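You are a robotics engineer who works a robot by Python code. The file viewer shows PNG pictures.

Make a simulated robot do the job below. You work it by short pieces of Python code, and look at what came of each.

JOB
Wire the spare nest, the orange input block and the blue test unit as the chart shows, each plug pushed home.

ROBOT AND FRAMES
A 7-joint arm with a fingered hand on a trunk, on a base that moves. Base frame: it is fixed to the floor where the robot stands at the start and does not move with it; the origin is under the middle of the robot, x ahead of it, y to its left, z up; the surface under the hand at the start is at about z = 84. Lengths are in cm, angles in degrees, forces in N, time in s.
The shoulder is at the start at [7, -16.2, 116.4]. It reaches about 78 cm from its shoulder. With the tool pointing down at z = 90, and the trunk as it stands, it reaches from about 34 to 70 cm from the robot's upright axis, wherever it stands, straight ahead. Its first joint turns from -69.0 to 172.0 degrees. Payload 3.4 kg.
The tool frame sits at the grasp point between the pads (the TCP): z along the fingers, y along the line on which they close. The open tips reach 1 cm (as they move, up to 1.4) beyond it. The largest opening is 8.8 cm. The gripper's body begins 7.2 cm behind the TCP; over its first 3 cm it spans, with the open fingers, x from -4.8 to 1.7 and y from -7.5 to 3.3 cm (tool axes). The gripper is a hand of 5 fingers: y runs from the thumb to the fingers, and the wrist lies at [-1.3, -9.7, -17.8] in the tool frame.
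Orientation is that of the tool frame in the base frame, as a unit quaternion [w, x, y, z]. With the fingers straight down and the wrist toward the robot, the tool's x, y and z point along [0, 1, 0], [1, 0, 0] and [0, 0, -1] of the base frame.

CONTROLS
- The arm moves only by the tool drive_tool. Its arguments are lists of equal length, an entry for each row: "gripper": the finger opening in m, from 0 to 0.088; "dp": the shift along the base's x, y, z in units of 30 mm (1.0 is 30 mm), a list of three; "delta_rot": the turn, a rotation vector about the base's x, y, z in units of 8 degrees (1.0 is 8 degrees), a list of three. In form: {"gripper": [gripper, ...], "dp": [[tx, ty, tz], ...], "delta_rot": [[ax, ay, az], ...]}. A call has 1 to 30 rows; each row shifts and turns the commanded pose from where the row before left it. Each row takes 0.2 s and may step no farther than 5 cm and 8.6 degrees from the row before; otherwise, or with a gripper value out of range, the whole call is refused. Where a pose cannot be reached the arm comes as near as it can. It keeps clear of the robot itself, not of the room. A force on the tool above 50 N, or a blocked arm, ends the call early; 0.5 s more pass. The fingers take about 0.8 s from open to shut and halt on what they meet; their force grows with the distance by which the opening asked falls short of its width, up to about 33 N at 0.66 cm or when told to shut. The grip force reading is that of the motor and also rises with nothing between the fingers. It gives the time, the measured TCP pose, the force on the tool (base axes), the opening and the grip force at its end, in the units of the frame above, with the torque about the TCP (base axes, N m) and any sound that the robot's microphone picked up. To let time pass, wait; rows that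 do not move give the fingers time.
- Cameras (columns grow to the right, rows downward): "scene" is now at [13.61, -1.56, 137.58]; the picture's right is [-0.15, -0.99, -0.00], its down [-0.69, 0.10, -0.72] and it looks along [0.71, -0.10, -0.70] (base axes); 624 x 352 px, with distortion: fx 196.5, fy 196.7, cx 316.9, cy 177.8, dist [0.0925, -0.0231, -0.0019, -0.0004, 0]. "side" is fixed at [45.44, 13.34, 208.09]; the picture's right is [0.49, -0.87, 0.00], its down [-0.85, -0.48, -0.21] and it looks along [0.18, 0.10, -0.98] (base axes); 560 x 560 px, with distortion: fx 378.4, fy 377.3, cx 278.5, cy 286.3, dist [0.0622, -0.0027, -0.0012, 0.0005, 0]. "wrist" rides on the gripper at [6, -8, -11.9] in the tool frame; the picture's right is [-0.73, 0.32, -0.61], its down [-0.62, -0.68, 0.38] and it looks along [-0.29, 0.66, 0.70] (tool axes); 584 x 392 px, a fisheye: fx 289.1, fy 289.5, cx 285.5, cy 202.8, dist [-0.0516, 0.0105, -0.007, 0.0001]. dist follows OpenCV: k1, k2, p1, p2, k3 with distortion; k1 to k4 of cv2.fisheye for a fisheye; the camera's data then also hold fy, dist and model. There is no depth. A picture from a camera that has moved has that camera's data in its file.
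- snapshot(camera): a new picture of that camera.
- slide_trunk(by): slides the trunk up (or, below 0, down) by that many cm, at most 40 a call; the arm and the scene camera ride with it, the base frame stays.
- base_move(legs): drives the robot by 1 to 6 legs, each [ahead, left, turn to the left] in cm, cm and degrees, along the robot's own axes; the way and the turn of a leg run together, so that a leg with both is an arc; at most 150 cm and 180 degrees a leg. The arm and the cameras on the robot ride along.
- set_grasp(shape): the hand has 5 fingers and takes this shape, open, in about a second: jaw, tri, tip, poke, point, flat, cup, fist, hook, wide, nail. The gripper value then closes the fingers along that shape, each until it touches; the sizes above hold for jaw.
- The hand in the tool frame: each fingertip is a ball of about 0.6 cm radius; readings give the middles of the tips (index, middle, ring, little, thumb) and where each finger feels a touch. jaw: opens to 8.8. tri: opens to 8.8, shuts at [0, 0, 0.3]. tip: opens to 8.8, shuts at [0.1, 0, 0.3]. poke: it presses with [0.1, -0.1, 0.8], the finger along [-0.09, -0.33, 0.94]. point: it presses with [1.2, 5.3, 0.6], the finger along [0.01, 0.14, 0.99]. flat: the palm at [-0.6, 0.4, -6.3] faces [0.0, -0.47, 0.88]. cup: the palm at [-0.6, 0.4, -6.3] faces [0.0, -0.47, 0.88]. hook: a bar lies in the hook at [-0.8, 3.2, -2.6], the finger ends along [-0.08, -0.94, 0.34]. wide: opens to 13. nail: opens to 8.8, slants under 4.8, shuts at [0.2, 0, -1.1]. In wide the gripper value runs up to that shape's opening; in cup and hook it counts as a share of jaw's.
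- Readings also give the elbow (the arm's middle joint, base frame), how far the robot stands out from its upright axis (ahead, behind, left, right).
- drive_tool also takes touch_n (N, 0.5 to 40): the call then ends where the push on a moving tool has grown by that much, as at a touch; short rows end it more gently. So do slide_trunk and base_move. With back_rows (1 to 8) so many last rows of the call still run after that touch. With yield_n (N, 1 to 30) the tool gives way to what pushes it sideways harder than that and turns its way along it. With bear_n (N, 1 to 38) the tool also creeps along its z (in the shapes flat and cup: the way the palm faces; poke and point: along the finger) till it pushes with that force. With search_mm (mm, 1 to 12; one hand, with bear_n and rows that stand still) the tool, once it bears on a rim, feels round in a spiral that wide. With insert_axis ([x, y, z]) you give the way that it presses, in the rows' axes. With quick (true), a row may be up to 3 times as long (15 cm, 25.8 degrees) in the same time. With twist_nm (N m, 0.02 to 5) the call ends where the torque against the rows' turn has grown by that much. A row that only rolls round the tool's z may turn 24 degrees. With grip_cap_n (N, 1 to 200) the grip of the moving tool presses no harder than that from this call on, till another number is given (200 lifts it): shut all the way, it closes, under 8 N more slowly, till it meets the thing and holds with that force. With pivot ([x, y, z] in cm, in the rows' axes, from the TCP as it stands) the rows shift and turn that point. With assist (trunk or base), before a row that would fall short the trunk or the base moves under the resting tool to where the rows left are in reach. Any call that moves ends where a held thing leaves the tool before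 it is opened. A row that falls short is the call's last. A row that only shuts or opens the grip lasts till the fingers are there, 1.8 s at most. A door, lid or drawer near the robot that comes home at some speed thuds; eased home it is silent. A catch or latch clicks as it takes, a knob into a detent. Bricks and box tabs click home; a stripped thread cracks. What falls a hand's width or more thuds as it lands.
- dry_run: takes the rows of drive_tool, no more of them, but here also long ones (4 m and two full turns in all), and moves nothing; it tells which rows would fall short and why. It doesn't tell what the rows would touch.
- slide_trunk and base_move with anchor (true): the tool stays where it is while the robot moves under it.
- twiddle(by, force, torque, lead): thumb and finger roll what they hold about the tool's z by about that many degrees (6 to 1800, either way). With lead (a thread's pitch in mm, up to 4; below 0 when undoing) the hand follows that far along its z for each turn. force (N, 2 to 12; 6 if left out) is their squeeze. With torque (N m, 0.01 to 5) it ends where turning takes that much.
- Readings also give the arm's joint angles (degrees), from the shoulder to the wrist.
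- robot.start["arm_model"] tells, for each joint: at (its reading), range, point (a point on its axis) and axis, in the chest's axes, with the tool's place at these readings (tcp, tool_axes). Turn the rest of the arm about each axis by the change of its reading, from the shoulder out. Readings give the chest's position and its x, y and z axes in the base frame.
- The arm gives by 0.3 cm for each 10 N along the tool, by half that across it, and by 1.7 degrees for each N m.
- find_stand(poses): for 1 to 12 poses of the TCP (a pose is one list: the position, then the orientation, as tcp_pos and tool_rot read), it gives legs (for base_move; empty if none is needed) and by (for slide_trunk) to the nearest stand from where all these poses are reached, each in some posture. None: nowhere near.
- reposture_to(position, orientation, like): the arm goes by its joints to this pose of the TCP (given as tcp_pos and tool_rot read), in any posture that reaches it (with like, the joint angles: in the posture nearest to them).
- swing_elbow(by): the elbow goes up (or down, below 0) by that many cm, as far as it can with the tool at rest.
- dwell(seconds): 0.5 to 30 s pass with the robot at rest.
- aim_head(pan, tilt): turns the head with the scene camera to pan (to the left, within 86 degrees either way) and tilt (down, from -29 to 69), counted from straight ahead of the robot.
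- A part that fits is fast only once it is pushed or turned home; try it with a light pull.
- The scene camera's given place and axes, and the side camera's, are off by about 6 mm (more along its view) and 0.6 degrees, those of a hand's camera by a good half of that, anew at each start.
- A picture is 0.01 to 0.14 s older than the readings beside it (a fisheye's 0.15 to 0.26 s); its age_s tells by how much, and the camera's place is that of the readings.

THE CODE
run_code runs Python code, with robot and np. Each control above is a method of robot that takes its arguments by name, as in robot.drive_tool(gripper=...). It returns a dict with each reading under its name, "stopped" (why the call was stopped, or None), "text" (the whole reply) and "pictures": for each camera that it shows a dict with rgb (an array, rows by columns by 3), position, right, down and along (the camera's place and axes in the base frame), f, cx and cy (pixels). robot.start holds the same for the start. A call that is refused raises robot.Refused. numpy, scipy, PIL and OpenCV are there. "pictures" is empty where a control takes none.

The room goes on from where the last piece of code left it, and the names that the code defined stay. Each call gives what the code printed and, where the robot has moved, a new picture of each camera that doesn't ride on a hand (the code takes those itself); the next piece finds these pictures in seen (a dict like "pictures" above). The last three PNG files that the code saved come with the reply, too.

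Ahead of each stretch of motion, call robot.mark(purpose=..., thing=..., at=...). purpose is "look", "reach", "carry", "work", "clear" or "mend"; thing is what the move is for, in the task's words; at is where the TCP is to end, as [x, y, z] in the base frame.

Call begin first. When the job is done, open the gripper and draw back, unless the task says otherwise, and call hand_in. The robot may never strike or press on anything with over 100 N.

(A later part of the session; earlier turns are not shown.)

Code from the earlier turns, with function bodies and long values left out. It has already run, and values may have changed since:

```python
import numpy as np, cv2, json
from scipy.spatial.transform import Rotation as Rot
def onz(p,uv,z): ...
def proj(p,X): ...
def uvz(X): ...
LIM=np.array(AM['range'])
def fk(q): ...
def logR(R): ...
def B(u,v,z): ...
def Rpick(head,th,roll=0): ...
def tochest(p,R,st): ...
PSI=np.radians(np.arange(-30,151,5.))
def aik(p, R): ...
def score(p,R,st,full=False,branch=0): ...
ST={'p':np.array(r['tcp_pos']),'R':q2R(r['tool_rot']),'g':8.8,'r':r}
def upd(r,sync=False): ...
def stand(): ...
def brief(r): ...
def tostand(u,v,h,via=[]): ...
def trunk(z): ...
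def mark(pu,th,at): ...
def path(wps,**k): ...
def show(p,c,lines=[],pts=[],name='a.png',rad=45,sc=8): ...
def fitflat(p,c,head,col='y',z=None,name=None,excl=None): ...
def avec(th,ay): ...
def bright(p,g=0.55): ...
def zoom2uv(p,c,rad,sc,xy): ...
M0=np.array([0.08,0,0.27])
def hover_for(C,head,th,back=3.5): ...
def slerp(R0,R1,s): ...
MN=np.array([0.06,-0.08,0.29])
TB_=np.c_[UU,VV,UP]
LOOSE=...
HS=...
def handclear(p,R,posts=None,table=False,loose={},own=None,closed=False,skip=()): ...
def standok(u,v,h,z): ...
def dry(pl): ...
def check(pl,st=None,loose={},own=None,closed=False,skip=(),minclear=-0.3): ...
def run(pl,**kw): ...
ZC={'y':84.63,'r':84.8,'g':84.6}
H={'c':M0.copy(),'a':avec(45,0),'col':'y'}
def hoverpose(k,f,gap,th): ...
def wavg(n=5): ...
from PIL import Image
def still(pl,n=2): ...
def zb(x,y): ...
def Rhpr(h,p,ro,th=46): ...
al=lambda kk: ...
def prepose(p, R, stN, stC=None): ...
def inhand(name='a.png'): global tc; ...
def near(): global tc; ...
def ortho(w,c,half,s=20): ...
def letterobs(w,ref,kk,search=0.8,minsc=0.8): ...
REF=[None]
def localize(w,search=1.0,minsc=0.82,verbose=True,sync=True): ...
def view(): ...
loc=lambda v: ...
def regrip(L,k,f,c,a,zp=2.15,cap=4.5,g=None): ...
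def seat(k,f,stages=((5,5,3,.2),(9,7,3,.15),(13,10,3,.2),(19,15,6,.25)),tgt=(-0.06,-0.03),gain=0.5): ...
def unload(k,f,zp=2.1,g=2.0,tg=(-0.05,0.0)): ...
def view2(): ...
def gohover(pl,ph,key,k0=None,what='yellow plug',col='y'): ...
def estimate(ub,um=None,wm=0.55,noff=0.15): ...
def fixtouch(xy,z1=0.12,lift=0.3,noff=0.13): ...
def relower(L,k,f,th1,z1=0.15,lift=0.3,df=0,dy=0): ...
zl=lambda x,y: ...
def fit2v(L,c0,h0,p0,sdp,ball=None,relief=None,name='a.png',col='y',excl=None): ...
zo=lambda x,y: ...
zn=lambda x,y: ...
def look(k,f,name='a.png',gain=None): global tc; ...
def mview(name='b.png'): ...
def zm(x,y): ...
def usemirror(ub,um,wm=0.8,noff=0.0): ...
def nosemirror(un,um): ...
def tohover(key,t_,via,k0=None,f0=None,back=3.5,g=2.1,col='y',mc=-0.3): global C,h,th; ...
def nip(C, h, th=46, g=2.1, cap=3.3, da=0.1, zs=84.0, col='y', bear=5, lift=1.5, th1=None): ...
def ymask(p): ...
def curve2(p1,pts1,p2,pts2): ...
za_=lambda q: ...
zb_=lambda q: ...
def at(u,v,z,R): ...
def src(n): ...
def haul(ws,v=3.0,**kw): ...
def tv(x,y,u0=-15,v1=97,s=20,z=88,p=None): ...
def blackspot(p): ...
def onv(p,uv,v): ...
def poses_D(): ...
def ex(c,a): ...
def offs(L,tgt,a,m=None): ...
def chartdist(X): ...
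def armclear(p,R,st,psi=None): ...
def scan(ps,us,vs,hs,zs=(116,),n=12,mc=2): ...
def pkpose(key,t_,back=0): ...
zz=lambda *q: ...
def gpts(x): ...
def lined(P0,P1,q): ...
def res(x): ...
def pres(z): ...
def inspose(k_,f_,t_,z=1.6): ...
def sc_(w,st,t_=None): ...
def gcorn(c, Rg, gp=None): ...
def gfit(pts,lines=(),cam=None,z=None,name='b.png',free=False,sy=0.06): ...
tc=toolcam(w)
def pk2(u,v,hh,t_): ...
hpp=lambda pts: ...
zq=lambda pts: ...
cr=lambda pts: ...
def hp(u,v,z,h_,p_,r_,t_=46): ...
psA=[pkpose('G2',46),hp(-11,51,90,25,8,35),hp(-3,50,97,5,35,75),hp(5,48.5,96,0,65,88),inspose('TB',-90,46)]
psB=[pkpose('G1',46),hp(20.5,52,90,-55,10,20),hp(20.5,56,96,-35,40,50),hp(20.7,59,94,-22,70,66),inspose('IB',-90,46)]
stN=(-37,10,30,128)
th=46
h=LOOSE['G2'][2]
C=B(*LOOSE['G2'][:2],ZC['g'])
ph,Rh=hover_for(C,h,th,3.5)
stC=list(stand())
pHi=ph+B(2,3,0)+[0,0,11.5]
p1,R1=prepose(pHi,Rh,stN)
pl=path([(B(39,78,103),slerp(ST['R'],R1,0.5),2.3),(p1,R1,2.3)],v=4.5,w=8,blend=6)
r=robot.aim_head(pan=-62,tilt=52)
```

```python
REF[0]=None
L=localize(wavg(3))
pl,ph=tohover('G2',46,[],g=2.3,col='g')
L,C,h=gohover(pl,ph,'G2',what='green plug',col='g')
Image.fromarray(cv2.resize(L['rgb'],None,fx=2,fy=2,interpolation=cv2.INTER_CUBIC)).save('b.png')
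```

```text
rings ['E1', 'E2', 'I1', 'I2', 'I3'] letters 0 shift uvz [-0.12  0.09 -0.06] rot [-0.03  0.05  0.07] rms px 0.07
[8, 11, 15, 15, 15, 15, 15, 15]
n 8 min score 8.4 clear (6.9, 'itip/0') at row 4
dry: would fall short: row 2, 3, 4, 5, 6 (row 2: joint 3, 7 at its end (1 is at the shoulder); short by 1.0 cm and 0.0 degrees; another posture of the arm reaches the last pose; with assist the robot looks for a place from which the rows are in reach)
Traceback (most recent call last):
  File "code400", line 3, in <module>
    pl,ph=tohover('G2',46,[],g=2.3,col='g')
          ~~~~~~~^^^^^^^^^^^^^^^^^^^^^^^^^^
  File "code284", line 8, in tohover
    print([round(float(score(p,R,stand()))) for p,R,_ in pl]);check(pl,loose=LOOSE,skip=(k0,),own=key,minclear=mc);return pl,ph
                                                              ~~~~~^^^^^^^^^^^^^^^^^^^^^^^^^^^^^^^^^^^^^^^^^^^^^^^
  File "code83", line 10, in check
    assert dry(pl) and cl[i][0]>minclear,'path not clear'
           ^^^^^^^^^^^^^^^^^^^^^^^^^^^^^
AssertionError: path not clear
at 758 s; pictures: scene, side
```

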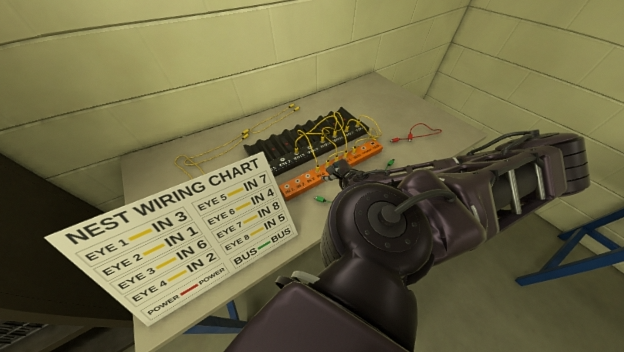

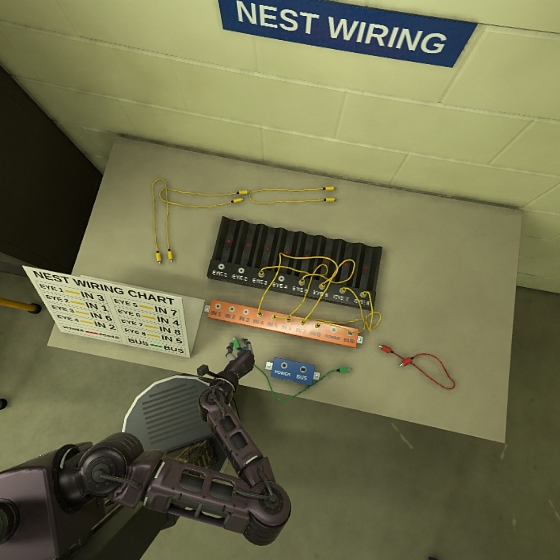

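```python
print(LIM.T); print(ST['r'].get('elbow'), uvz(np.array(ST['r']['elbow'])) if 'elbow' in ST['r'] else [k_ for k_ in ST['r']])
def swv(p,R,st=None,step=4):
    st=st or stand();pc,Rc_=tochest(p,R,st);o=aik(pc,Rc_);q=o[0];el=o[2]
    m=np.minimum(q-LIM[:,0],LIM[:,1]-q).min(1)
    for i in range(0,len(PSI),step):
        if m[i]>-8: print('  psi %.0f'%np.degrees(PSI[i]),q[i].round(),'elbow z %.0f'%(el[i,2]+st[3]),'m %.0f'%m[i])
print(len(PSI),np.degrees(PSI[[0,1,-1]]))
print('now');swv(ST['p'],ST['R'],step=2)
print('pick');swv(*pkpose('G2',46),step=2)
for p,R in psA[1:]+psB: print(np.round(score(p,R,stand(),full=True)[1]),score(p,R,stand(),full=True)[2])
```

```text
[[ -66.  -23. -147.    2. -164.  -81. -172.]
 [ 170.  147.  147.  144.  164.   81.  172.]]
[19.59, 2.59, 123.79] [  3.3   19.48 123.79]
37 [-30. -25. 150.]
now
  psi -30 [  3. -13.  83. 141.  28. -83.  26.] elbow z 97 m -2
  psi -20 [ -6. -12.  76. 141.  28. -78.  35.] elbow z 97 m 3
  psi -10 [-14.  -9.  69. 141.  27. -73.  44.] elbow z 98 m 3
  psi 0 [-22.  -6.  63. 141.  26. -69.  53.] elbow z 99 m 3
  psi 10 [-30.  -2.  58. 141.  24. -65.  63.] elbow z 100 m 3
  psi 20 [-37.   3.  53. 141.  21. -61.  73.] elbow z 102 m 3
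  psi 30 [-44.   9.  49. 141.  17. -58.  84.] elbow z 105 m 3
  psi 40 [-50.  15.  45. 141.  12. -56.  95.] elbow z 108 m 3
  psi 50 [-56.  21.  42. 141.   7. -54. 107.] elbow z 111 m 3
  psi 60 [-63.  28.  39. 141.   1. -53. 119.] elbow z 114 m 3
  psi 70 [-69.  34.  38. 141.  -5. -54. 132.] elbow z 117 m -3
  psi 150 [ 162.   72.  113.  141.  -28.  -81. -146.] elbow z 134 m -0
pick
  psi -30 [ -7. -22.  73. 116.  35. -47.  15.] elbow z 98 m 1
  psi -20 [-15. -19.  64. 116.  31. -42.  26.] elbow z 99 m 4
  psi -10 [-22. -15.  55. 116.  26. -38.  38.] elbow z 99 m 8
  psi 0 [-28. -10.  48. 116.  19. -34.  52.] elbow z 100 m 13
  psi 10 [-34.  -4.  41. 116.  10. -32.  68.] elbow z 101 m 19
  psi 20 [-39.   2.  34. 116.  -0. -31.  86.] elbow z 102 m 25
  psi 30 [-43.   8.  28. 116. -11. -32. 103.] elbow z 104 m 23
  psi 40 [-46.  15.  23. 116. -20. -34. 119.] elbow z 106 m 20
  psi 50 [-49.  23.  18. 116. -27. -38. 133.] elbow z 107 m 17
  psi 60 [-51.  30.  12. 116. -32. -42. 145.] elbow z 109 m 15
  psi 70 [-53.  38.   7. 116. -35. -47. 156.] elbow z 111 m 13
  psi 80 [-53.  46.   1. 116. -37. -53. 165.] elbow z 113 m 7
  psi 90 [-53.  53.  -5. 116. -37. -58. 174.] elbow z 114 m -2
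  psi 100 [ -51.   61.  -14.  116.  -37.  -64. -178.] elbow z 116 m -6
  psi 110 [ -44.   69.  -26.  116.  -36.  -69. -170.] elbow z 117 m 2
  psi 120 [ -30.   75.  -46.  116.  -34.  -74. -162.] elbow z 118 m 7
  psi 130 [   1.   78.  -82.  116.  -32.  -79. -154.] elbow z 119 m 2
  psi 140 [  37.   77. -123.  116.  -28.  -84. -147.] elbow z 119 m -3
  psi 150 [  56.   71. -148.  116.  -25.  -88. -139.] elbow z 120 m -7
[-48.  21.  10. 119. -64. -61. 132.] 45.0
[-47.  10.  27. 123. -71. -54.  85.] 35.0
[-46.   8.  50. 122. -23. -36.  23.] 35.0
[-41.  16.  50. 110.  -2. -47.  -7.] 35.0
[ 15.  35.  77.  40. -65. -69. 149.] -29.999999999999996
[ 15.  28.  76.  59. -71. -67. 114.] -29.999999999999996
[ 17.  27.  74.  71. -70. -53.  55.] -29.999999999999996
[  4.  35.  61.  66. -39. -55.  19.] -5.0
[-25.  49.  39.  57.  15. -28. -11.] 45.0
at 758 s; pictures: none, as the robot has not moved
```

```python
def jtrace(q0,q1,n=10):
    cp=np.array(ST['r']['chest position']);cR=np.array(ST['r']['chest axes']).T
    for s in np.linspace(0,1,n+1):
        q=np.array(q0)*(1-s)+np.array(q1)*s;p,R,pts,_=fk(q);p=cp+cR@p;R=cR@R;pts=cp+pts@cR.T
        X=np.r_[(p+HS[:,:3]@R.T),np.linspace(pts[3],pts[5],8),np.linspace(pts[1],pts[3],8)]@TB_
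        print('%.1f'%s,'tcp',uvz(p).round(),'wrist',uvz(pts[5]).round(),'elbow',uvz(pts[3]).round(),'chart %.0f'%chartdist(X).min(),'hand',handclear(p,R,table=True))
q0=ST['r']['joint angles']
s,q1,ps_=score(pl[0][0],pl[0][1],stand(),full=True) if False else score(ph+[0,0,6],Rh,stand(),full=True);print(q1.round(),ps_)
jtrace(q0,q1)
```

```text
[-52.   9.  36. 134.   1. -43.  99.] 40.0
0.0 tcp [-12.  51.  99.] wrist [-13.  35. 111.] elbow [  3.  19. 124.] chart 14 hand (11.8, 'itip/13')
0.1 tcp [-15.  56. 103.] wrist [-14.  39. 114.] elbow [  4.  26. 128.] chart 12 hand (11.1, 'ttip/7')
0.2 tcp [-22.  59. 104.] wrist [-17.  43. 115.] elbow [  2.  33. 130.] chart 5 hand (4.4, 'ttip/7')
0.3 tcp [-31.  60. 104.] wrist [-23.  45. 115.] elbow [ -0.  39. 127.] chart 0 hand (-2.3, 'ttip/7')
0.4 tcp [-40.  58. 103.] wrist [-28.  45. 114.] elbow [ -3.  42. 123.] chart 0 hand (-2.9, 'lpip/7')
0.5 tcp [-46.  55. 104.] wrist [-32.  44. 113.] elbow [ -6.  43. 117.] chart 0 hand (-2.9, 'ipip/7')
0.6 tcp [-49.  54. 105.] wrist [-33.  43. 112.] elbow [ -7.  39. 110.] chart 0 hand (-2.2, 'ipip/7')
0.7 tcp [-47.  55. 104.] wrist [-32.  43. 110.] elbow [ -8.  33. 105.] chart 0 hand (-3.1, 'ipip/7')
0.8 tcp [-40.  57. 101.] wrist [-28.  42. 108.] elbow [ -9.  25. 103.] chart 0 hand (-2.9, 'ipip/7')
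0.9 tcp [-28.  56.  96.] wrist [-22.  39. 106.] elbow [ -9.  16. 104.] chart 0 hand (0.2, 'itip/7')
1.0 tcp [-13.  49.  93.] wrist [-14.  33. 105.] elbow [-10.   7. 108.] chart 13 hand (8.5, 'ttip/5')
at 758 s; pictures: none, as the robot has not moved
```

```python
cp=np.array(ST['r']['chest position']);cR=np.array(ST['r']['chest axes']).T
def fkw(q):
    p,R,pts,_=fk(q);return cp+cR@p,cR@R,cp+pts@cR.T
def jeval(q0,q1,n=10):
    tr=[fkw(np.array(q0)*(1-s)+np.array(q1)*s) for s in np.linspace(0,1,n+1)]
    a,b=tr[0][0],tr[-1][0];ab=b-a;dev=0;cd=99;zm=999;sink=0;ln=0
    for i,(p,R,pts) in enumerate(tr):
        t=np.clip((p-a)@ab/(ab@ab+1e-9),0,1);dev=max(dev,np.linalg.norm(p-a-t*ab))
        X=np.r_[(p+HS[:,:3]@R.T),np.linspace(pts[3],pts[5],6),np.linspace(pts[1],pts[3],6)]@TB_
        cd=min(cd,chartdist(X).min());zm=min(zm,X[:,2].min());sink=max(sink,min(a[2],b[2])-p[2])
        if i: ln+=np.linalg.norm(p-tr[i-1][0])
    return dev,cd,zm,sink,ln
rng=np.random.default_rng(0);res=[];st=stand()
import time;t0=time.time()
while time.time()-t0<25:
    P_=B(rng.uniform(-14,30),rng.uniform(30,65),rng.uniform(97,118));R_=Rhpr(rng.uniform(-40,45),rng.uniform(-10,40),rng.uniform(-30,70),46)
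    o=aik(*tochest(P_,R_,st))
    if o is None: continue
    q=o[0];m=np.minimum(q-LIM[:,0],LIM[:,1]-q).min(1);ok=np.where((m>6)&(o[2][:,2]+st[3]>102))[0]
    if not len(ok): continue
    i=rng.choice(ok);e=jeval(q0,q[i],6)
    if e[1]>8 and e[2]>94: res.append((round(e[0],1),np.round(e[1:],1).tolist(),uvz(P_).round().tolist(),q[i].round().tolist(),round(np.degrees(PSI[i]))))
for r_ in sorted(res)[:12]: print(r_)
```

```text
(np.float64(11.7), [14.0, 95.6, 0.0, 50.3], [21.0, 59.0, 97.0], [-41.0, 83.0, -44.0, 68.0, -24.0, -74.0, -145.0], 150)
(np.float64(11.8), [14.0, 96.3, 1.2, 53.7], [24.0, 60.0, 98.0], [-53.0, 80.0, 23.0, 23.0, 121.0, -43.0, 18.0], 100)
(np.float64(12.4), [8.4, 97.2, 0.0, 38.0], [-13.0, 64.0, 98.0], [-57.0, 85.0, 41.0, 102.0, 68.0, -74.0, 117.0], 85)
(np.float64(17.2), [14.0, 99.1, 0.0, 62.6], [29.0, 59.0, 103.0], [-56.0, 76.0, -21.0, 40.0, -49.0, -55.0, -137.0], 145)
(np.float64(17.5), [14.0, 98.9, 0.0, 60.8], [22.0, 58.0, 101.0], [-48.0, 72.0, -34.0, 37.0, -69.0, -74.0, -134.0], 150)
(np.float64(18.0), [14.0, 99.1, 0.0, 60.3], [18.0, 65.0, 104.0], [-59.0, 80.0, 59.0, 39.0, 82.0, -66.0, 79.0], 70)
(np.float64(19.3), [14.0, 99.1, 0.0, 63.4], [25.0, 61.0, 104.0], [-58.0, 76.0, -17.0, 26.0, -99.0, -48.0, -67.0], 145)
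(np.float64(19.4), [14.0, 99.1, 0.0, 60.3], [18.0, 60.0, 102.0], [-58.0, 74.0, 63.0, 34.0, 95.0, -67.0, 23.0], 65)
(np.float64(19.5), [9.4, 96.3, 0.8, 56.5], [5.0, 63.0, 98.0], [-57.0, 62.0, 56.0, 83.0, 66.0, -65.0, 91.0], 65)
(np.float64(19.9), [11.1, 96.4, 1.1, 59.9], [13.0, 63.0, 98.0], [-59.0, 66.0, 55.0, 66.0, 70.0, -50.0, 51.0], 70)
(np.float64(20.2), [14.0, 98.6, 0.0, 62.2], [23.0, 65.0, 99.0], [-42.0, 77.0, 35.0, 39.0, 68.0, -46.0, 61.0], 75)
(np.float64(20.7), [14.0, 99.1, 0.0, 66.7], [28.0, 65.0, 105.0], [-57.0, 76.0, 51.0, 29.0, 98.0, -31.0, 26.0], 75)
at 758 s; pictures: none, as the robot has not moved
```

```python
def score2(p,R,st,full=False):
    o=aik(*tochest(p,R,st))
    if o is None: return (-40,np.zeros(7),0) if full else -40
    q=o[0].copy();q[:,0]=(q[:,0]+180+120)%360-120;q[:,1]=180-q[:,1];q[:,2]=(q[:,2]+360)%360-180
    m=np.minimum(q-LIM[:,0],LIM[:,1]-q);m[:,3]=np.minimum(q[:,3]-28,LIM[3,1]-q[:,3]+4);m=m.min(1)
    m=np.minimum(m,(o[2][:,2]+st[3]-96)*3);m=np.minimum(m,(np.hypot(o[3][0]-5,o[3][1])-24)*3);i=m.argmax()
    return (m[i],q[i],np.degrees(PSI[i])) if full else m[i]
for zz in (110,116,122,128):
    st=list(stand());st[3]=zz;print(zz,[round(float(score2(p,R,st))) for p,R in psA+psB],[round(float(score(p,R,st))) for p,R in psA+psB])
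st=list(stand());st[3]=116
for p,R in psA+psB: s=score2(p,R,st,True);print(round(s[0]),s[1].round(),round(s[2]))
```

```text
110 [-1, -40, -40, 4, 15, 13, -3, 17, 27, 34] [-1, -41, -41, 2, 2, 8, -10, 1, 1, 11]
116 [5, -10, -1, 9, 21, 15, -4, 15, 32, 41] [8, 4, 2, 8, 9, 6, -8, 9, 9, 21]
122 [-7, -16, -8, 10, 19, 0, -2, 15, 29, 41] [15, 14, 13, 15, 16, 10, 1, 5, 11, 25]
128 [7, -15, -13, -1, 14, -5, -2, 1, 6, 10] [20, 14, 18, 17, 24, 9, 11, 18, 23, 25]
5 [  60.  102. -131.  139.  -27.  -76. -167.] 125
-10 [ 124.  157. -157.  144.  -45.  -68.  112.] 50
-1 [ 115.  148. -146.  146.  -49.  -80.   78.] 65
9 [  72.  137. -120.  139.  -23.  -69.   83.] 105
21 [  55.  125. -113.  127.   -4.  -58.   76.] 120
15 [ -48.  103.  -31.   71.   89.  -60. -157.] 150
-4 [ -33.  110.  -45.   80.   76.  -66. -176.] 150
15 [-24. 116. -52.  86.  59. -66. 141.] 150
32 [-23. 115. -53.  82.  51. -49. 105.] 150
41 [ 29. 106. -90.  77.   8. -24.  80.] 130
at 758 s; pictures: none, as the robot has not moved
```

```python
from scipy.optimize import minimize
st=stand();pH=ph+B(0.5,0.5,0)+[0,0,5];oH=aik(*tochest(pH,Rh,st));iH=np.abs(np.degrees(PSI)-35).argmin();qH=oH[0][iH];print(qH.round())
def segs(qs,n=8):
    return [fkw(np.array(a)*(1-s)+np.array(b)*s) for a,b in zip(qs[:-1],qs[1:]) for s in np.linspace(0,1,n+1)]
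def cost(qa):
    tr=segs([q0,qa,qH],6);Pp=np.array([t[0] for t in tr]);ln=np.linalg.norm(np.diff(Pp,axis=0),axis=1).sum()
    ro=sum(np.degrees(np.linalg.norm(logR(tr[i+1][1]@tr[i][1].T))) for i in range(len(tr)-1));pen=0
    for p,R,pts in tr:
        X=np.r_[(p+HS[:,:3]@R.T),np.linspace(pts[3],pts[5],4)]@TB_
        pen+=max(0,11-chartdist(X).min())**2+np.max(np.maximum(0,np.where(X[:,1]>57,100,92)-X[:,2]))**2
    pen+=np.sum(np.maximum(0,LIM[:,0]+6-qa)**2+np.maximum(0,qa-LIM[:,1]+6)**2)
    return ln+0.12*ro+pen
best=None
for x0 in ([-57,85,41,102,68,-74,117],[-55,80,30,115,0,-60,140],[-50,70,20,120,-20,-55,150]):
    s=minimize(cost,x0,method='Powell',options=dict(maxfev=1200,xtol=0.5));print(round(s.fun,1),s.x.round())
    if best is None or s.fun<best.fun: best=s
qa=best.x;jtrace(q0,qa,6);jtrace(qa,qH,6)
```

```text
[-49.   6.  38. 132.   5. -41.  92.]
150.5 [-54.  88.  42. 105.  66. -74. 118.]
90.6 [-41.  87.  45. 122.  38. -75. 135.]
90.7 [-39.  85.  47. 123.  39. -75. 135.]
0.0 tcp [-12.  51.  99.] wrist [-13.  35. 111.] elbow [  3.  19. 124.] chart 14 hand (11.8, 'itip/13')
0.2 tcp [ -7.  58. 107.] wrist [-11.  41. 117.] elbow [  4.  24. 131.] chart 17 hand (14.5, 'cam/7')
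0.3 tcp [-10.  65. 113.] wrist [-14.  46. 122.] elbow [  2.  30. 135.] chart 16 hand (13.5, 'cam/7')
0.5 tcp [-17.  69. 116.] wrist [-19.  51. 124.] elbow [ -0.  36. 136.] chart 12 hand (11.7, 'tip/7')
0.7 tcp [-23.  72. 117.] wrist [-23.  53. 126.] elbow [ -2.  40. 134.] chart 11 hand (10.3, 'tip/7')
0.8 tcp [-25.  72. 117.] wrist [-24.  55. 127.] elbow [ -2.  42. 130.] chart 11 hand (10.8, 'flange/7')
1.0 tcp [-22.  73. 118.] wrist [-22.  56. 129.] elbow [ -1.  40. 127.] chart 13 hand (12.6, 'tip/7')
0.0 tcp [-22.  73. 118.] wrist [-22.  56. 129.] elbow [ -1.  40. 127.] chart 13 hand (12.6, 'tip/7')
0.2 tcp [-19.  71. 113.] wrist [-18.  54. 124.] elbow [  1.  36. 122.] chart 11 hand (10.4, 'tip/7')
0.3 tcp [-16.  68. 107.] wrist [-14.  51. 119.] elbow [  1.  30. 117.] chart 11 hand (10.6, 'tip/7')
0.5 tcp [-14.  64. 103.] wrist [-12.  47. 115.] elbow [ -0.  24. 112.] chart 12 hand (10.8, 'cam/7')
0.7 tcp [-12.  59.  99.] wrist [-12.  43. 110.] elbow [ -3.  18. 109.] chart 14 hand (7.4, 'itip/13')
0.8 tcp [-12.  55.  95.] wrist [-12.  38. 107.] elbow [ -7.  12. 107.] chart 14 hand (6.8, 'itip/13')
1.0 tcp [-13.  50.  92.] wrist [-14.  33. 104.] elbow [-12.   7. 106.] chart 13 hand (7.5, 'ttip/5')
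at 758 s; pictures: none, as the robot has not moved
```

```python
def cost(qa):
    tr=segs([q0,qa,qH],6);Pp=np.array([t[0] for t in tr]);ln=np.linalg.norm(np.diff(Pp,axis=0),axis=1).sum()
    ro=sum(np.degrees(np.linalg.norm(logR(tr[i+1][1]@tr[i][1].T))) for i in range(len(tr)-1));pen=0
    for p,R,pts in tr[1:-1]:
        X=np.r_[(p+HS[:,:3]@R.T),np.linspace(pts[3],pts[5],4)]@TB_
        pen+=max(0,15.5-chartdist(X).min())**2+np.max(np.maximum(0,np.where(X[:,1]>57,101,92)-X[:,2]))**2
    pen+=np.sum(np.maximum(0,LIM[:,0]+6-qa)**2+np.maximum(0,qa-LIM[:,1]+6)**2)
    return ln+0.12*ro+pen
best=None
for x0 in (qa,[-50,80,30,105,10,-70,140],[-55,82,20,110,10,-60,150]):
    s=minimize(cost,x0,method='Powell',options=dict(maxfev=1500,xtol=0.5));print(round(s.fun,1),s.x.round())
    if best is None or s.fun<best.fun: best=s
qa=best.x;jtrace(q0,qa,6);jtrace(qa,qH,6);print(jeval(q0,qa),jeval(qa,qH))
```

```text
103.0 [-44.  89.  57. 115.  43. -75. 125.]
103.0 [-43.  89.  57. 115.  43. -75. 124.]
226.8 [ -49.   83.   21.   32. -113.  -75.  166.]
0.0 tcp [-12.  51.  99.] wrist [-13.  35. 111.] elbow [  3.  19. 124.] chart 14 hand (11.8, 'itip/13')
0.2 tcp [ -6.  59. 108.] wrist [-10.  41. 118.] elbow [  4.  24. 132.] chart 18 hand (14.8, 'cam/7')
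0.3 tcp [ -9.  66. 115.] wrist [-13.  48. 123.] elbow [  2.  30. 136.] chart 17 hand (14.7, 'cam/7')
0.5 tcp [-16.  71. 119.] wrist [-18.  52. 127.] elbow [ -0.  36. 137.] chart 15 hand (14.7, 'flange/7')
0.7 tcp [-22.  74. 121.] wrist [-23.  55. 129.] elbow [ -2.  40. 135.] chart 15 hand (14.0, 'flange/7')
0.8 tcp [-24.  75. 122.] wrist [-24.  57. 131.] elbow [ -2.  42. 131.] chart 16 hand (15.3, 'flange/7')
1.0 tcp [-21.  75. 123.] wrist [-20.  58. 134.] elbow [ -1.  41. 128.] chart 18 hand (18.4, 'flange/7')
0.0 tcp [-21.  75. 123.] wrist [-20.  58. 134.] elbow [ -1.  41. 128.] chart 18 hand (18.4, 'flange/7')
0.2 tcp [-16.  73. 117.] wrist [-15.  56. 128.] elbow [  1.  36. 123.] chart 16 hand (15.5, 'tip/7')
0.3 tcp [-12.  69. 110.] wrist [-12.  53. 122.] elbow [  1.  30. 118.] chart 15 hand (14.8, 'tip/7')
0.5 tcp [-10.  65. 105.] wrist [-10.  48. 116.] elbow [  0.  24. 113.] chart 16 hand (13.4, 'ttip/13')
0.7 tcp [-10.  60.  99.] wrist [-10.  43. 111.] elbow [ -2.  18. 110.] chart 15 hand (7.9, 'itip/13')
0.8 tcp [-11.  55.  95.] wrist [-11.  38. 107.] elbow [ -7.  12. 107.] chart 15 hand (6.6, 'itip/13')
1.0 tcp [-13.  50.  92.] wrist [-14.  33. 104.] elbow [-12.   7. 106.] chart 13 hand (7.5, 'ttip/5')
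(np.float64(9.214156627934583), np.float64(13.957066856826154), np.float64(99.05608505642981), 0, np.float64(46.39714323354272)) (np.float64(7.6427500894399625), np.float64(13.235008568000382), np.float64(92.22193245112706), 0, np.float64(44.54772237006703))
at 758 s; pictures: none, as the robot has not moved
```

```python
def R2q(R): x=Rot.from_matrix(R).as_quat();return [float(x[3]),float(x[0]),float(x[1]),float(x[2])]
def repost(p,R,q):
    r=robot.reposture_to(position=[float(a) for a in p],orientation=R2q(R),like=[float(a) for a in q]);upd(r,True);brief(r);return r
pa,Ra,_=fkw(qa)
oH=aik(*tochest(ph+[0,0,1.5],Rh,stand()));qH=oH[0][iH];print(qH.round());jtrace(qa,qH,8)
mark('mend','arm posture for the green plug',pa)
r=repost(pa,Ra,qa);print(r['text'][:300])
if np.abs(np.array(r['joint angles'])-qa).max()<25:
    mark('reach','green plug',ph);r=repost(ph+[0,0,1.5],Rh,qH)
```

```text
[-49.   6.  33. 125.  -4. -35.  98.]
0.0 tcp [-21.  75. 123.] wrist [-20.  58. 134.] elbow [ -1.  41. 128.] chart 18 hand (18.4, 'flange/7')
0.1 tcp [-16.  74. 118.] wrist [-16.  57. 129.] elbow [  0.  37. 124.] chart 16 hand (16.2, 'flange/7')
0.2 tcp [-13.  72. 113.] wrist [-13.  55. 124.] elbow [  1.  33. 120.] chart 16 hand (15.3, 'flange/7')
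0.4 tcp [-10.  69. 108.] wrist [-11.  52. 119.] elbow [  1.  29. 116.] chart 16 hand (15.0, 'cam/7')
0.5 tcp [ -9.  65. 103.] wrist [-10.  49. 114.] elbow [  0.  24. 113.] chart 16 hand (11.9, 'ttip/13')
0.6 tcp [-8. 61. 99.] wrist [ -9.  45. 110.] elbow [ -2.  20. 110.] chart 16 hand (7.4, 'itip/13')
0.8 tcp [-9. 57. 95.] wrist [-10.  41. 106.] elbow [ -4.  15. 108.] chart 16 hand (4.5, 'itip/13')
0.9 tcp [-11.  53.  91.] wrist [-12.  37. 103.] elbow [ -8.  11. 107.] chart 15 hand (4.9, 'itip/0')
1.0 tcp [-13.  49.  89.] wrist [-14.  33. 101.] elbow [-12.   7. 106.] chart 13 hand (4.0, 'ttip/5')
t 763.3 uvz [-20.69  75.01 123.36] err [0. 0. 0.] [0. 0. 0.] F [0.2, 0.2, 0.2] open 2.02 0.0 q [-22.  89.  37. 115.  43. -76. 124.] stop None
t: 763.3
tcp_pos: [65.57, 41.89, 123.36]
tool_rot: [-0.169, 0.812, 0.422, 0.365]
wrist_force: [0.2, 0.2, 0.2]
torque: [-0.03, -0.03, -0.03]
opening: 2.02
finger_force: 0.0
shape: tip
fingertips: [[0.06, 1.74, 0.35], [-0.88, -0.33, -4.01], [-2.05, -0.63, -4.76], [-3.03, -0.7, -5.22], [0.11, -1.86, 0.
t 766.3 uvz [-13.24  48.97  88.93] err [0. 0. 0.] [0. 0. 0.] F [-0.2, 0.1, -0.4] open 2.02 0.0 q [-48.   4.  34. 127.  -1. -36.  93.] stop None
at 766 s; pictures: scene, side
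```

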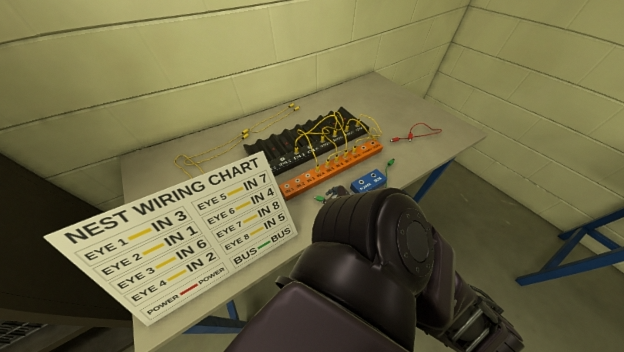

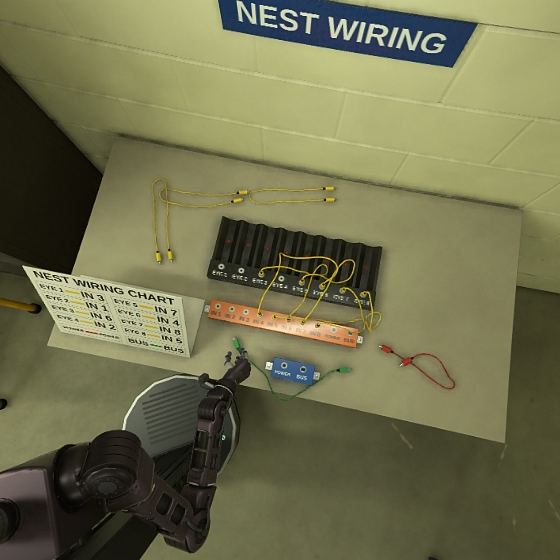

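```python
L=localize(wavg(4));C,h,e=fitflat(L,C,h,'g',name='a.png');print(uvz(C),h,e)
Image.fromarray(cv2.resize(L['rgb'],None,fx=2,fy=2,interpolation=cv2.INTER_CUBIC)).save('b.png')
show(bright(L,0.7),C,name='c.png',rad=25,sc=16)
import inspect
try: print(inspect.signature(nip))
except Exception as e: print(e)
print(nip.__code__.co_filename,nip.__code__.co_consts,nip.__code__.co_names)
print(H)
```

```text
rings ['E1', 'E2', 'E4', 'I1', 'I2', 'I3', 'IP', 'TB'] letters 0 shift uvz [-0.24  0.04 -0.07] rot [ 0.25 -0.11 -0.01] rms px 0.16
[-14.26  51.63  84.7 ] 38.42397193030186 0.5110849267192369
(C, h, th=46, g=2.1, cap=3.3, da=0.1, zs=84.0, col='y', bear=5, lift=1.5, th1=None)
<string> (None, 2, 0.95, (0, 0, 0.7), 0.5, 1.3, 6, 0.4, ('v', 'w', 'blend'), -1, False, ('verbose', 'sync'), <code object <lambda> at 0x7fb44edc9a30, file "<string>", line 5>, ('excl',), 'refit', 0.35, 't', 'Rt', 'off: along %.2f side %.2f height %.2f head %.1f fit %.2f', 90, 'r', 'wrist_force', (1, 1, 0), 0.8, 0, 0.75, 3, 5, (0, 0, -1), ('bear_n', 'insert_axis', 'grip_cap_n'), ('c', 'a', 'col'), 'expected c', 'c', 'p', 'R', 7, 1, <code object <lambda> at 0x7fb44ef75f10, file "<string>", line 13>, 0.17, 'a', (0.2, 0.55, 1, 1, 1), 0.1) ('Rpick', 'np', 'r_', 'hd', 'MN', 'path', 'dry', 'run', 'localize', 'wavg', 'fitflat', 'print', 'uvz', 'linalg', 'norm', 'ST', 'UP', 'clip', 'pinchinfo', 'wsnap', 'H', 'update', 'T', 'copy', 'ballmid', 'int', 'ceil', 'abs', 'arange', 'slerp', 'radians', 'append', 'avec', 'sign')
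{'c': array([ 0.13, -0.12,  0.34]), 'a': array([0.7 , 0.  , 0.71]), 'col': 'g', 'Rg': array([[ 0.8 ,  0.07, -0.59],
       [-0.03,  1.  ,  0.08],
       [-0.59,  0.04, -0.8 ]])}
at 766 s; pictures: a.png, b.png, c.png
```

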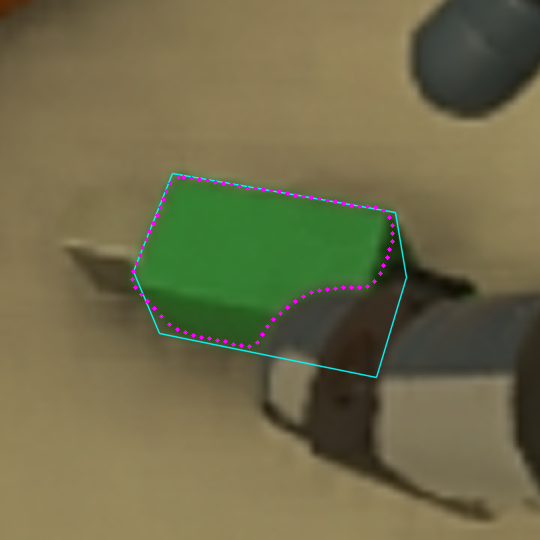

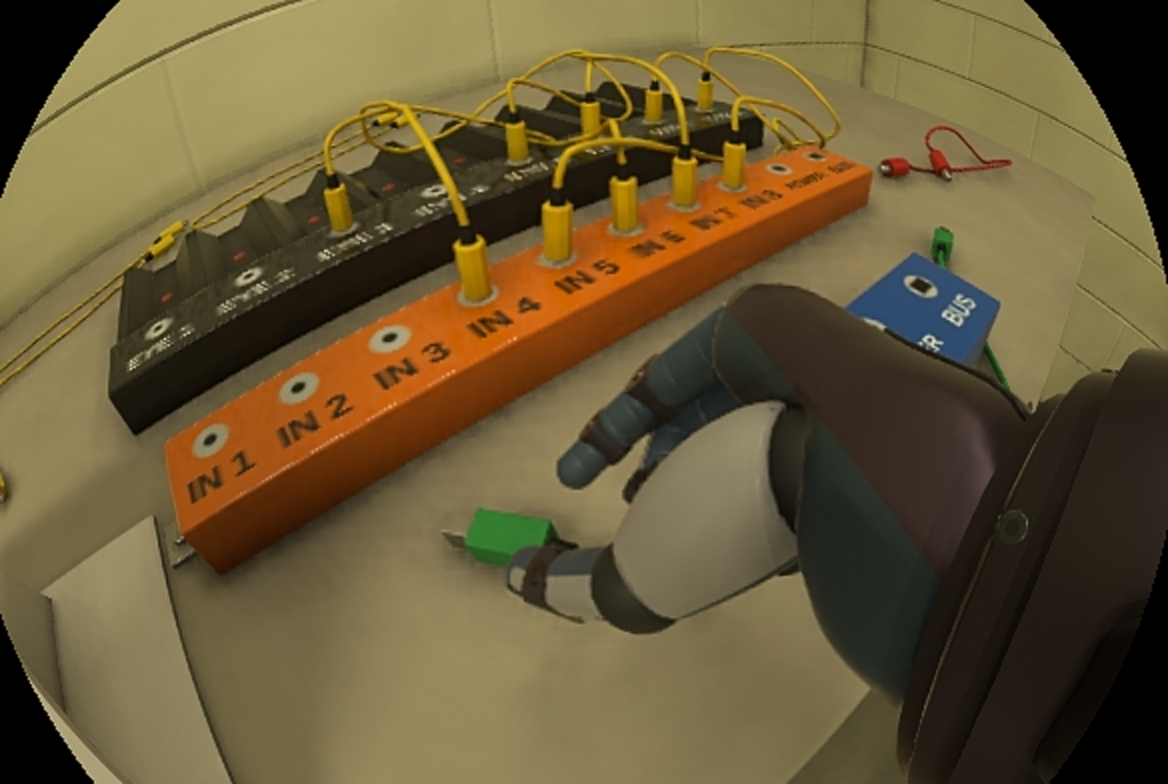

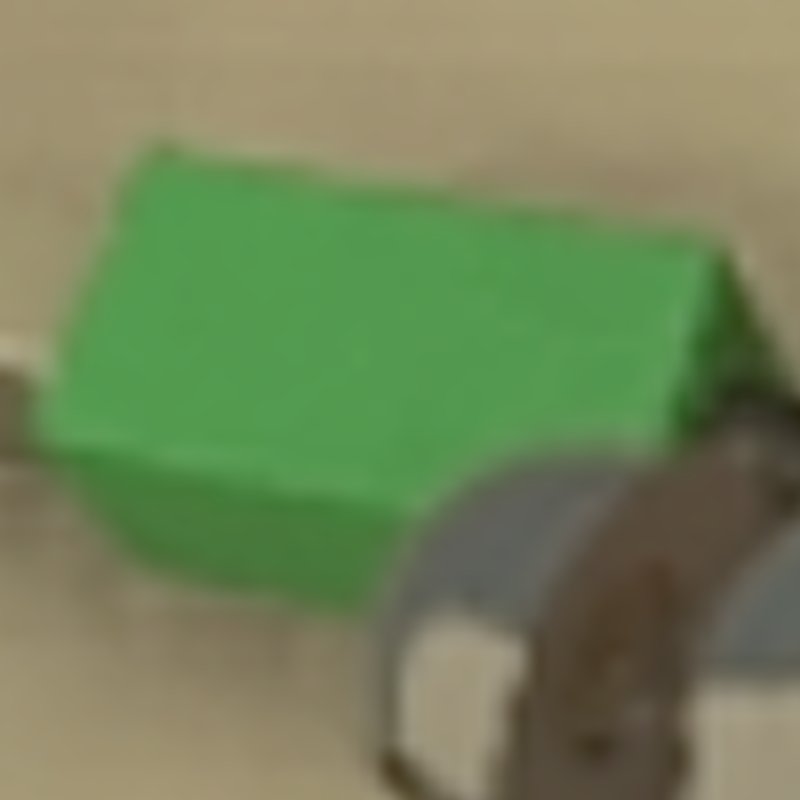

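```python
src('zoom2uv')
c0=C.copy();uv0=proj(L,c0)[0];x0,y0=int(uv0[0])-25,int(uv0[1])-25
zz_=lambda x,y:np.array([(x+.5)/16-.5+x0,(y+.5)/16-.5+y0])
Q=np.array([uvz(onz(L,zz_(*q),85.4)[0]) for q in [(150,145),(725,235),(30,445),(410,505),(665,435)]]);print(Q)
hh=lambda d:np.degrees(np.arctan2(-d[0],d[1]))
print(hh(Q[0]-Q[1]),hh(Q[2]-Q[3]),hh(Q[0]-Q[2])+90,hh(Q[1]-Q[4])+90,np.linalg.norm(Q[0]-Q[1]),np.linalg.norm(Q[0]-Q[2]),(Q[1]+Q[2])/2)
th=46;k='TB';f=-90
Rp=Rpick(h,th);p0=C+[0,0,1.5]-Rp@M0
ws=[(-12.5,50.8,89.5,30,6,25),(-8,50,94,15,20,60),(-1.5,49.5,97,3,42,85),(5,48.5,95.5,0,68,90)]
H.update(c=MN.copy(),a=avec(46,0),col='g')
plc=path([at(u,v_,z,Rhpr(h_,p_,r_,th)) for u,v_,z,h_,p_,r_ in ws]+[(*hoverpose(k,f,1.0,th),0)],blend=2.0,v=3.2,p0=p0,R0=Rp,g0=0)
print([round(float(score(p,R,stand()))) for p,R,_ in plc]);print([handclear(p,R,table=True,closed=True) for p,R,_ in plc])
print(dry([(p0,Rp,2)]+plc))
```

```text
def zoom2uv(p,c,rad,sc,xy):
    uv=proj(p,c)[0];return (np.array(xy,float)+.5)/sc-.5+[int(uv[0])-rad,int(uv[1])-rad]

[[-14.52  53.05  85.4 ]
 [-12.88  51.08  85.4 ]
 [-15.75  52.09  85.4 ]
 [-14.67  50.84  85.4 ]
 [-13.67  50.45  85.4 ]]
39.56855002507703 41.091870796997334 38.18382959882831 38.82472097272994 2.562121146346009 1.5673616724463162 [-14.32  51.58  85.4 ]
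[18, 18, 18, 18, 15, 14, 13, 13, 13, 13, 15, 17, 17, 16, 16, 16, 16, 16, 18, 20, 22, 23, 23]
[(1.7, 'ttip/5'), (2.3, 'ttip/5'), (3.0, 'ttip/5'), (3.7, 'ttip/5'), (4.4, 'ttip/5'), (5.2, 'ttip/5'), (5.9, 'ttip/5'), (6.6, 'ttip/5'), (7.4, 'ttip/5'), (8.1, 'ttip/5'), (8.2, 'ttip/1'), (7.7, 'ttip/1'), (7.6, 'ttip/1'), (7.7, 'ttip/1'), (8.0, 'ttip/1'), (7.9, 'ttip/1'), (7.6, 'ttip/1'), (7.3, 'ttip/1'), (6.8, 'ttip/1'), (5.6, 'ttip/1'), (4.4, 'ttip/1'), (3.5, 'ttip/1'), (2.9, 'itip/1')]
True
at 766 s; pictures: scene, side
```

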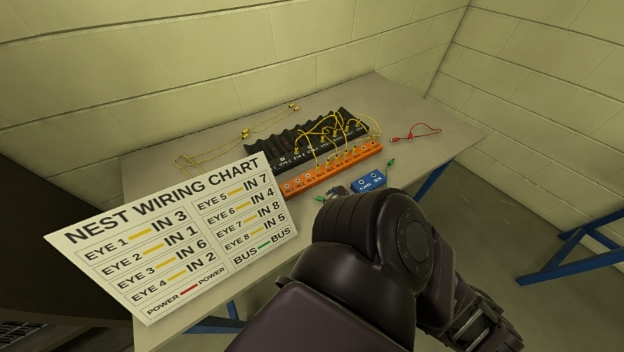

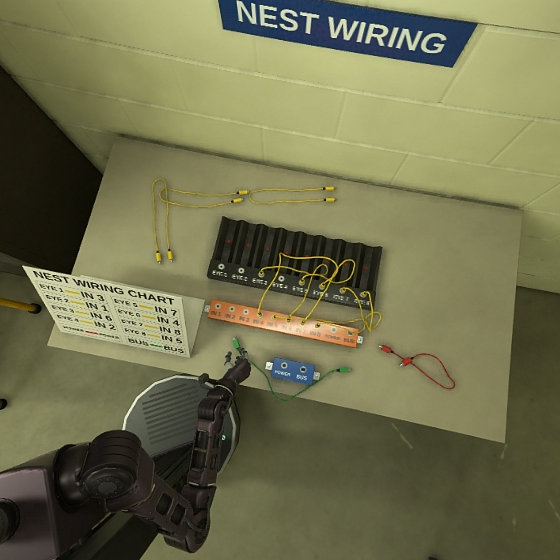

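```python
h=39.2;C=B(-14.28,51.6,84.7);th=46
mark('reach','green plug',C-Rpick(h,th)@MN)
o=nip(C,h,th=46,g=2.3,cap=5,da=0.15,col='g')
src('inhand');inhand()
```

```text
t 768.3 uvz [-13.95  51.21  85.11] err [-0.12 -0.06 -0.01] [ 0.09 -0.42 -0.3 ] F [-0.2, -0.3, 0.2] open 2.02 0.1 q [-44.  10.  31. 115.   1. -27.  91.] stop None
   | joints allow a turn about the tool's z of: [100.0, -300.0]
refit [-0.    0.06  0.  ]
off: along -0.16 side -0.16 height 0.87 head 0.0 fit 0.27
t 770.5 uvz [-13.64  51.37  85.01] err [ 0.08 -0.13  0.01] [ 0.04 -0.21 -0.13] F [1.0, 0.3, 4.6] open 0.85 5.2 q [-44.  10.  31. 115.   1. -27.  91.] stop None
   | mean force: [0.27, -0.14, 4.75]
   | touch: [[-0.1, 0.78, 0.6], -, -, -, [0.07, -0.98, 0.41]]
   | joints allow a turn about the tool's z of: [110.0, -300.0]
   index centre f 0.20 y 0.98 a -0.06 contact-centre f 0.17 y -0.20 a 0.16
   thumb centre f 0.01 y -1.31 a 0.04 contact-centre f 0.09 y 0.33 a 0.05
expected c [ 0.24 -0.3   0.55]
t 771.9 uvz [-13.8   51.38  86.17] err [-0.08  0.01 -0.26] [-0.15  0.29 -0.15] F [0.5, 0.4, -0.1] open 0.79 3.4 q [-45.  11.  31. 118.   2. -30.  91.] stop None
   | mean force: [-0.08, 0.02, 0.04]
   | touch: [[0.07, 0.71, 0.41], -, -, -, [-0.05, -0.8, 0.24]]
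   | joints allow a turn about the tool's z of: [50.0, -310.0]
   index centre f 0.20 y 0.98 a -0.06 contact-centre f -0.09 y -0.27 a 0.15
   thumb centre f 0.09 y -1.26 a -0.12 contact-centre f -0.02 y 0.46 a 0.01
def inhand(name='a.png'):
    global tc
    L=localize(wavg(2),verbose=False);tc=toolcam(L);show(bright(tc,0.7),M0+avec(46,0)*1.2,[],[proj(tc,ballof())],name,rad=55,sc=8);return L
at 772 s; pictures: scene, side, a.png
```

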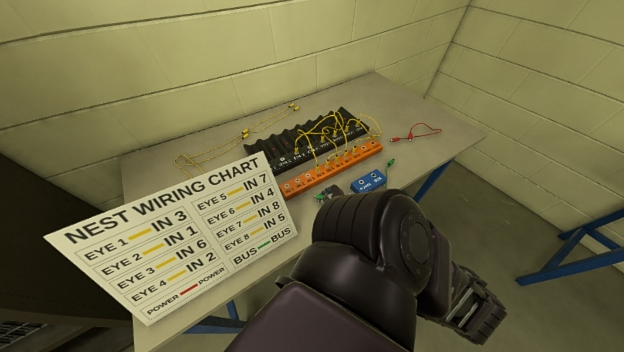

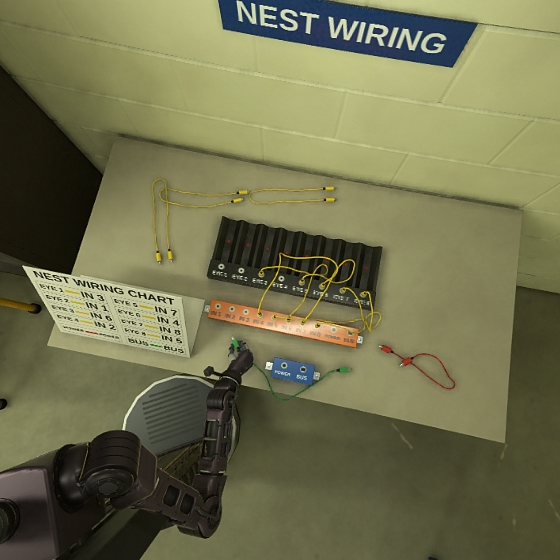

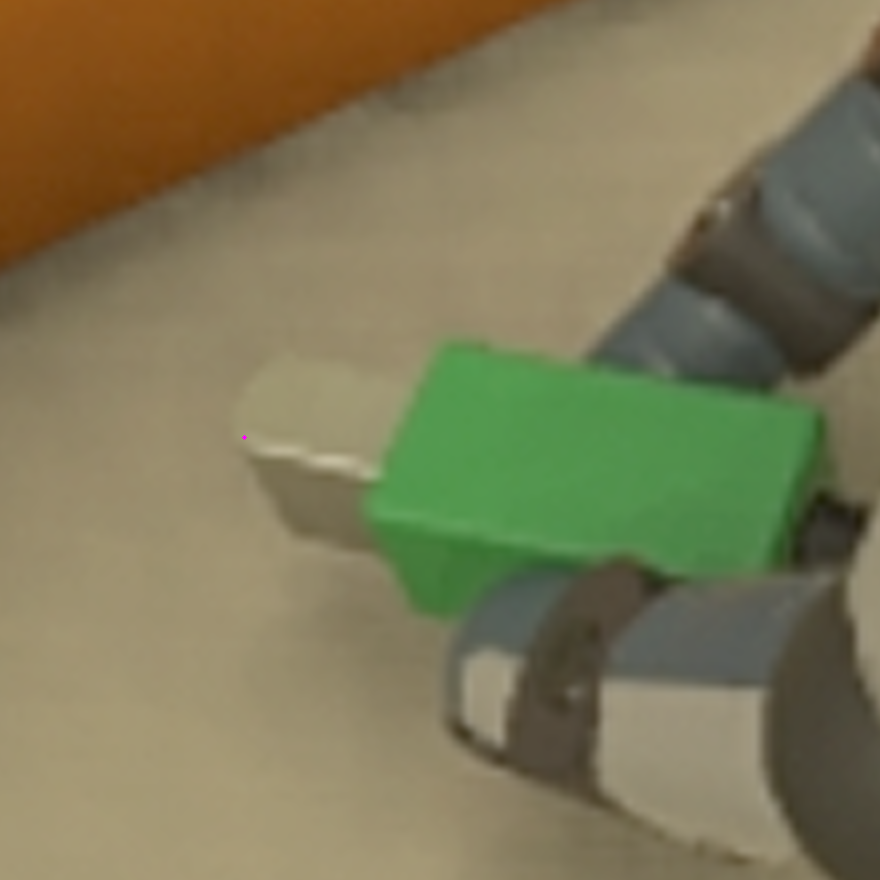

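```python
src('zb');print(zb)
zi=lambda x,y:zoom2uv(tc,M0+avec(46,0)*1.2,55,8,(x,y))
x=gfit(dict(tfl=(450,343),trl=(820,405),tfr=(367,505),bfr=(420,615),ptr=(250,445),pbr=(297,535),ptl=(285,362)),lines=[('tfr','trr',(600,555))],z=zi)
```

```text
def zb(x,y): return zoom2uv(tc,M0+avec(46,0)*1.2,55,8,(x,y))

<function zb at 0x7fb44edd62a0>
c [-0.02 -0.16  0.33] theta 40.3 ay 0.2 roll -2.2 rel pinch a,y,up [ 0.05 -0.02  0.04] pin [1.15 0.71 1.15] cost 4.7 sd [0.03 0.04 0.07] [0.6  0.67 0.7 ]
at 772 s; pictures: b.png
```

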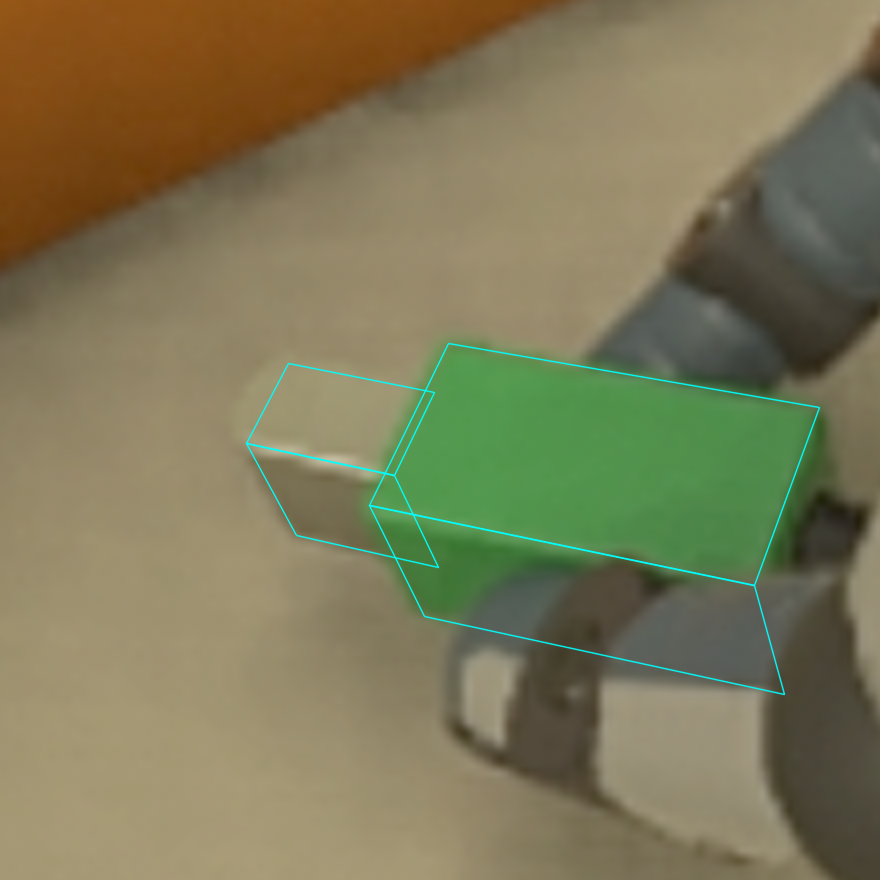

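```python
th=43;k='TB';f=-90
ws=[(-12.5,50.8,89.5,32,8,25),(-8,50,94,17,22,60),(-1.5,49.5,97,3,44,85),(5,48.5,95.5,0,68,90)]
pc_,Rc2=hoverpose(k,f,1.0,th)
plc=still(path([at(u,v_,z,Rhpr(h_,p_,r_,th)) for u,v_,z,h_,p_,r_ in ws]+[(pc_,Rc2,0)],blend=2.0,v=3.2))
check(plc,closed=True)
mark('carry','green plug to BUS on the blue unit',pc_)
r=run(plc,grip_cap_n=4)
L=look(k,f)
Image.fromarray(cv2.resize(L['rgb'],None,fx=2,fy=2,interpolation=cv2.INTER_CUBIC)).save('b.png')
```

```text
n 24 min score 14.5 clear (2.9, 'itip/1') at row 21
t 777.4 uvz [ 8.05 48.12 91.33] err [ 0.03 -0.33  0.1 ] [0.28 0.12 0.13] F [0.1, 0.0, 0.0] open 0.79 3.0 q [-64.  34.  42. 114.  -2. -51.  28.] stop None
   | mean force: [-0.33, 0.16, -0.5]
   | touch: [[-0.07, 0.66, 0.38], -, -, -, [0.07, -0.79, 0.29]]
   | joints allow a turn about the tool's z of: [360.0, -110.0]
   index centre f 0.20 y 0.98 a -0.05 contact-centre f -0.02 y -0.32 a 0.03
   thumb centre f 0.10 y -1.26 a -0.12 contact-centre f -0.08 y 0.47 a 0.12
rings ['IP', 'TP', 'TB'] letters 0 shift uvz [-0.24  0.04 -0.24] rot [-0.01 -0.03  0.08] rms px 0.05
at 779 s; pictures: scene, side, a.png, b.png
```

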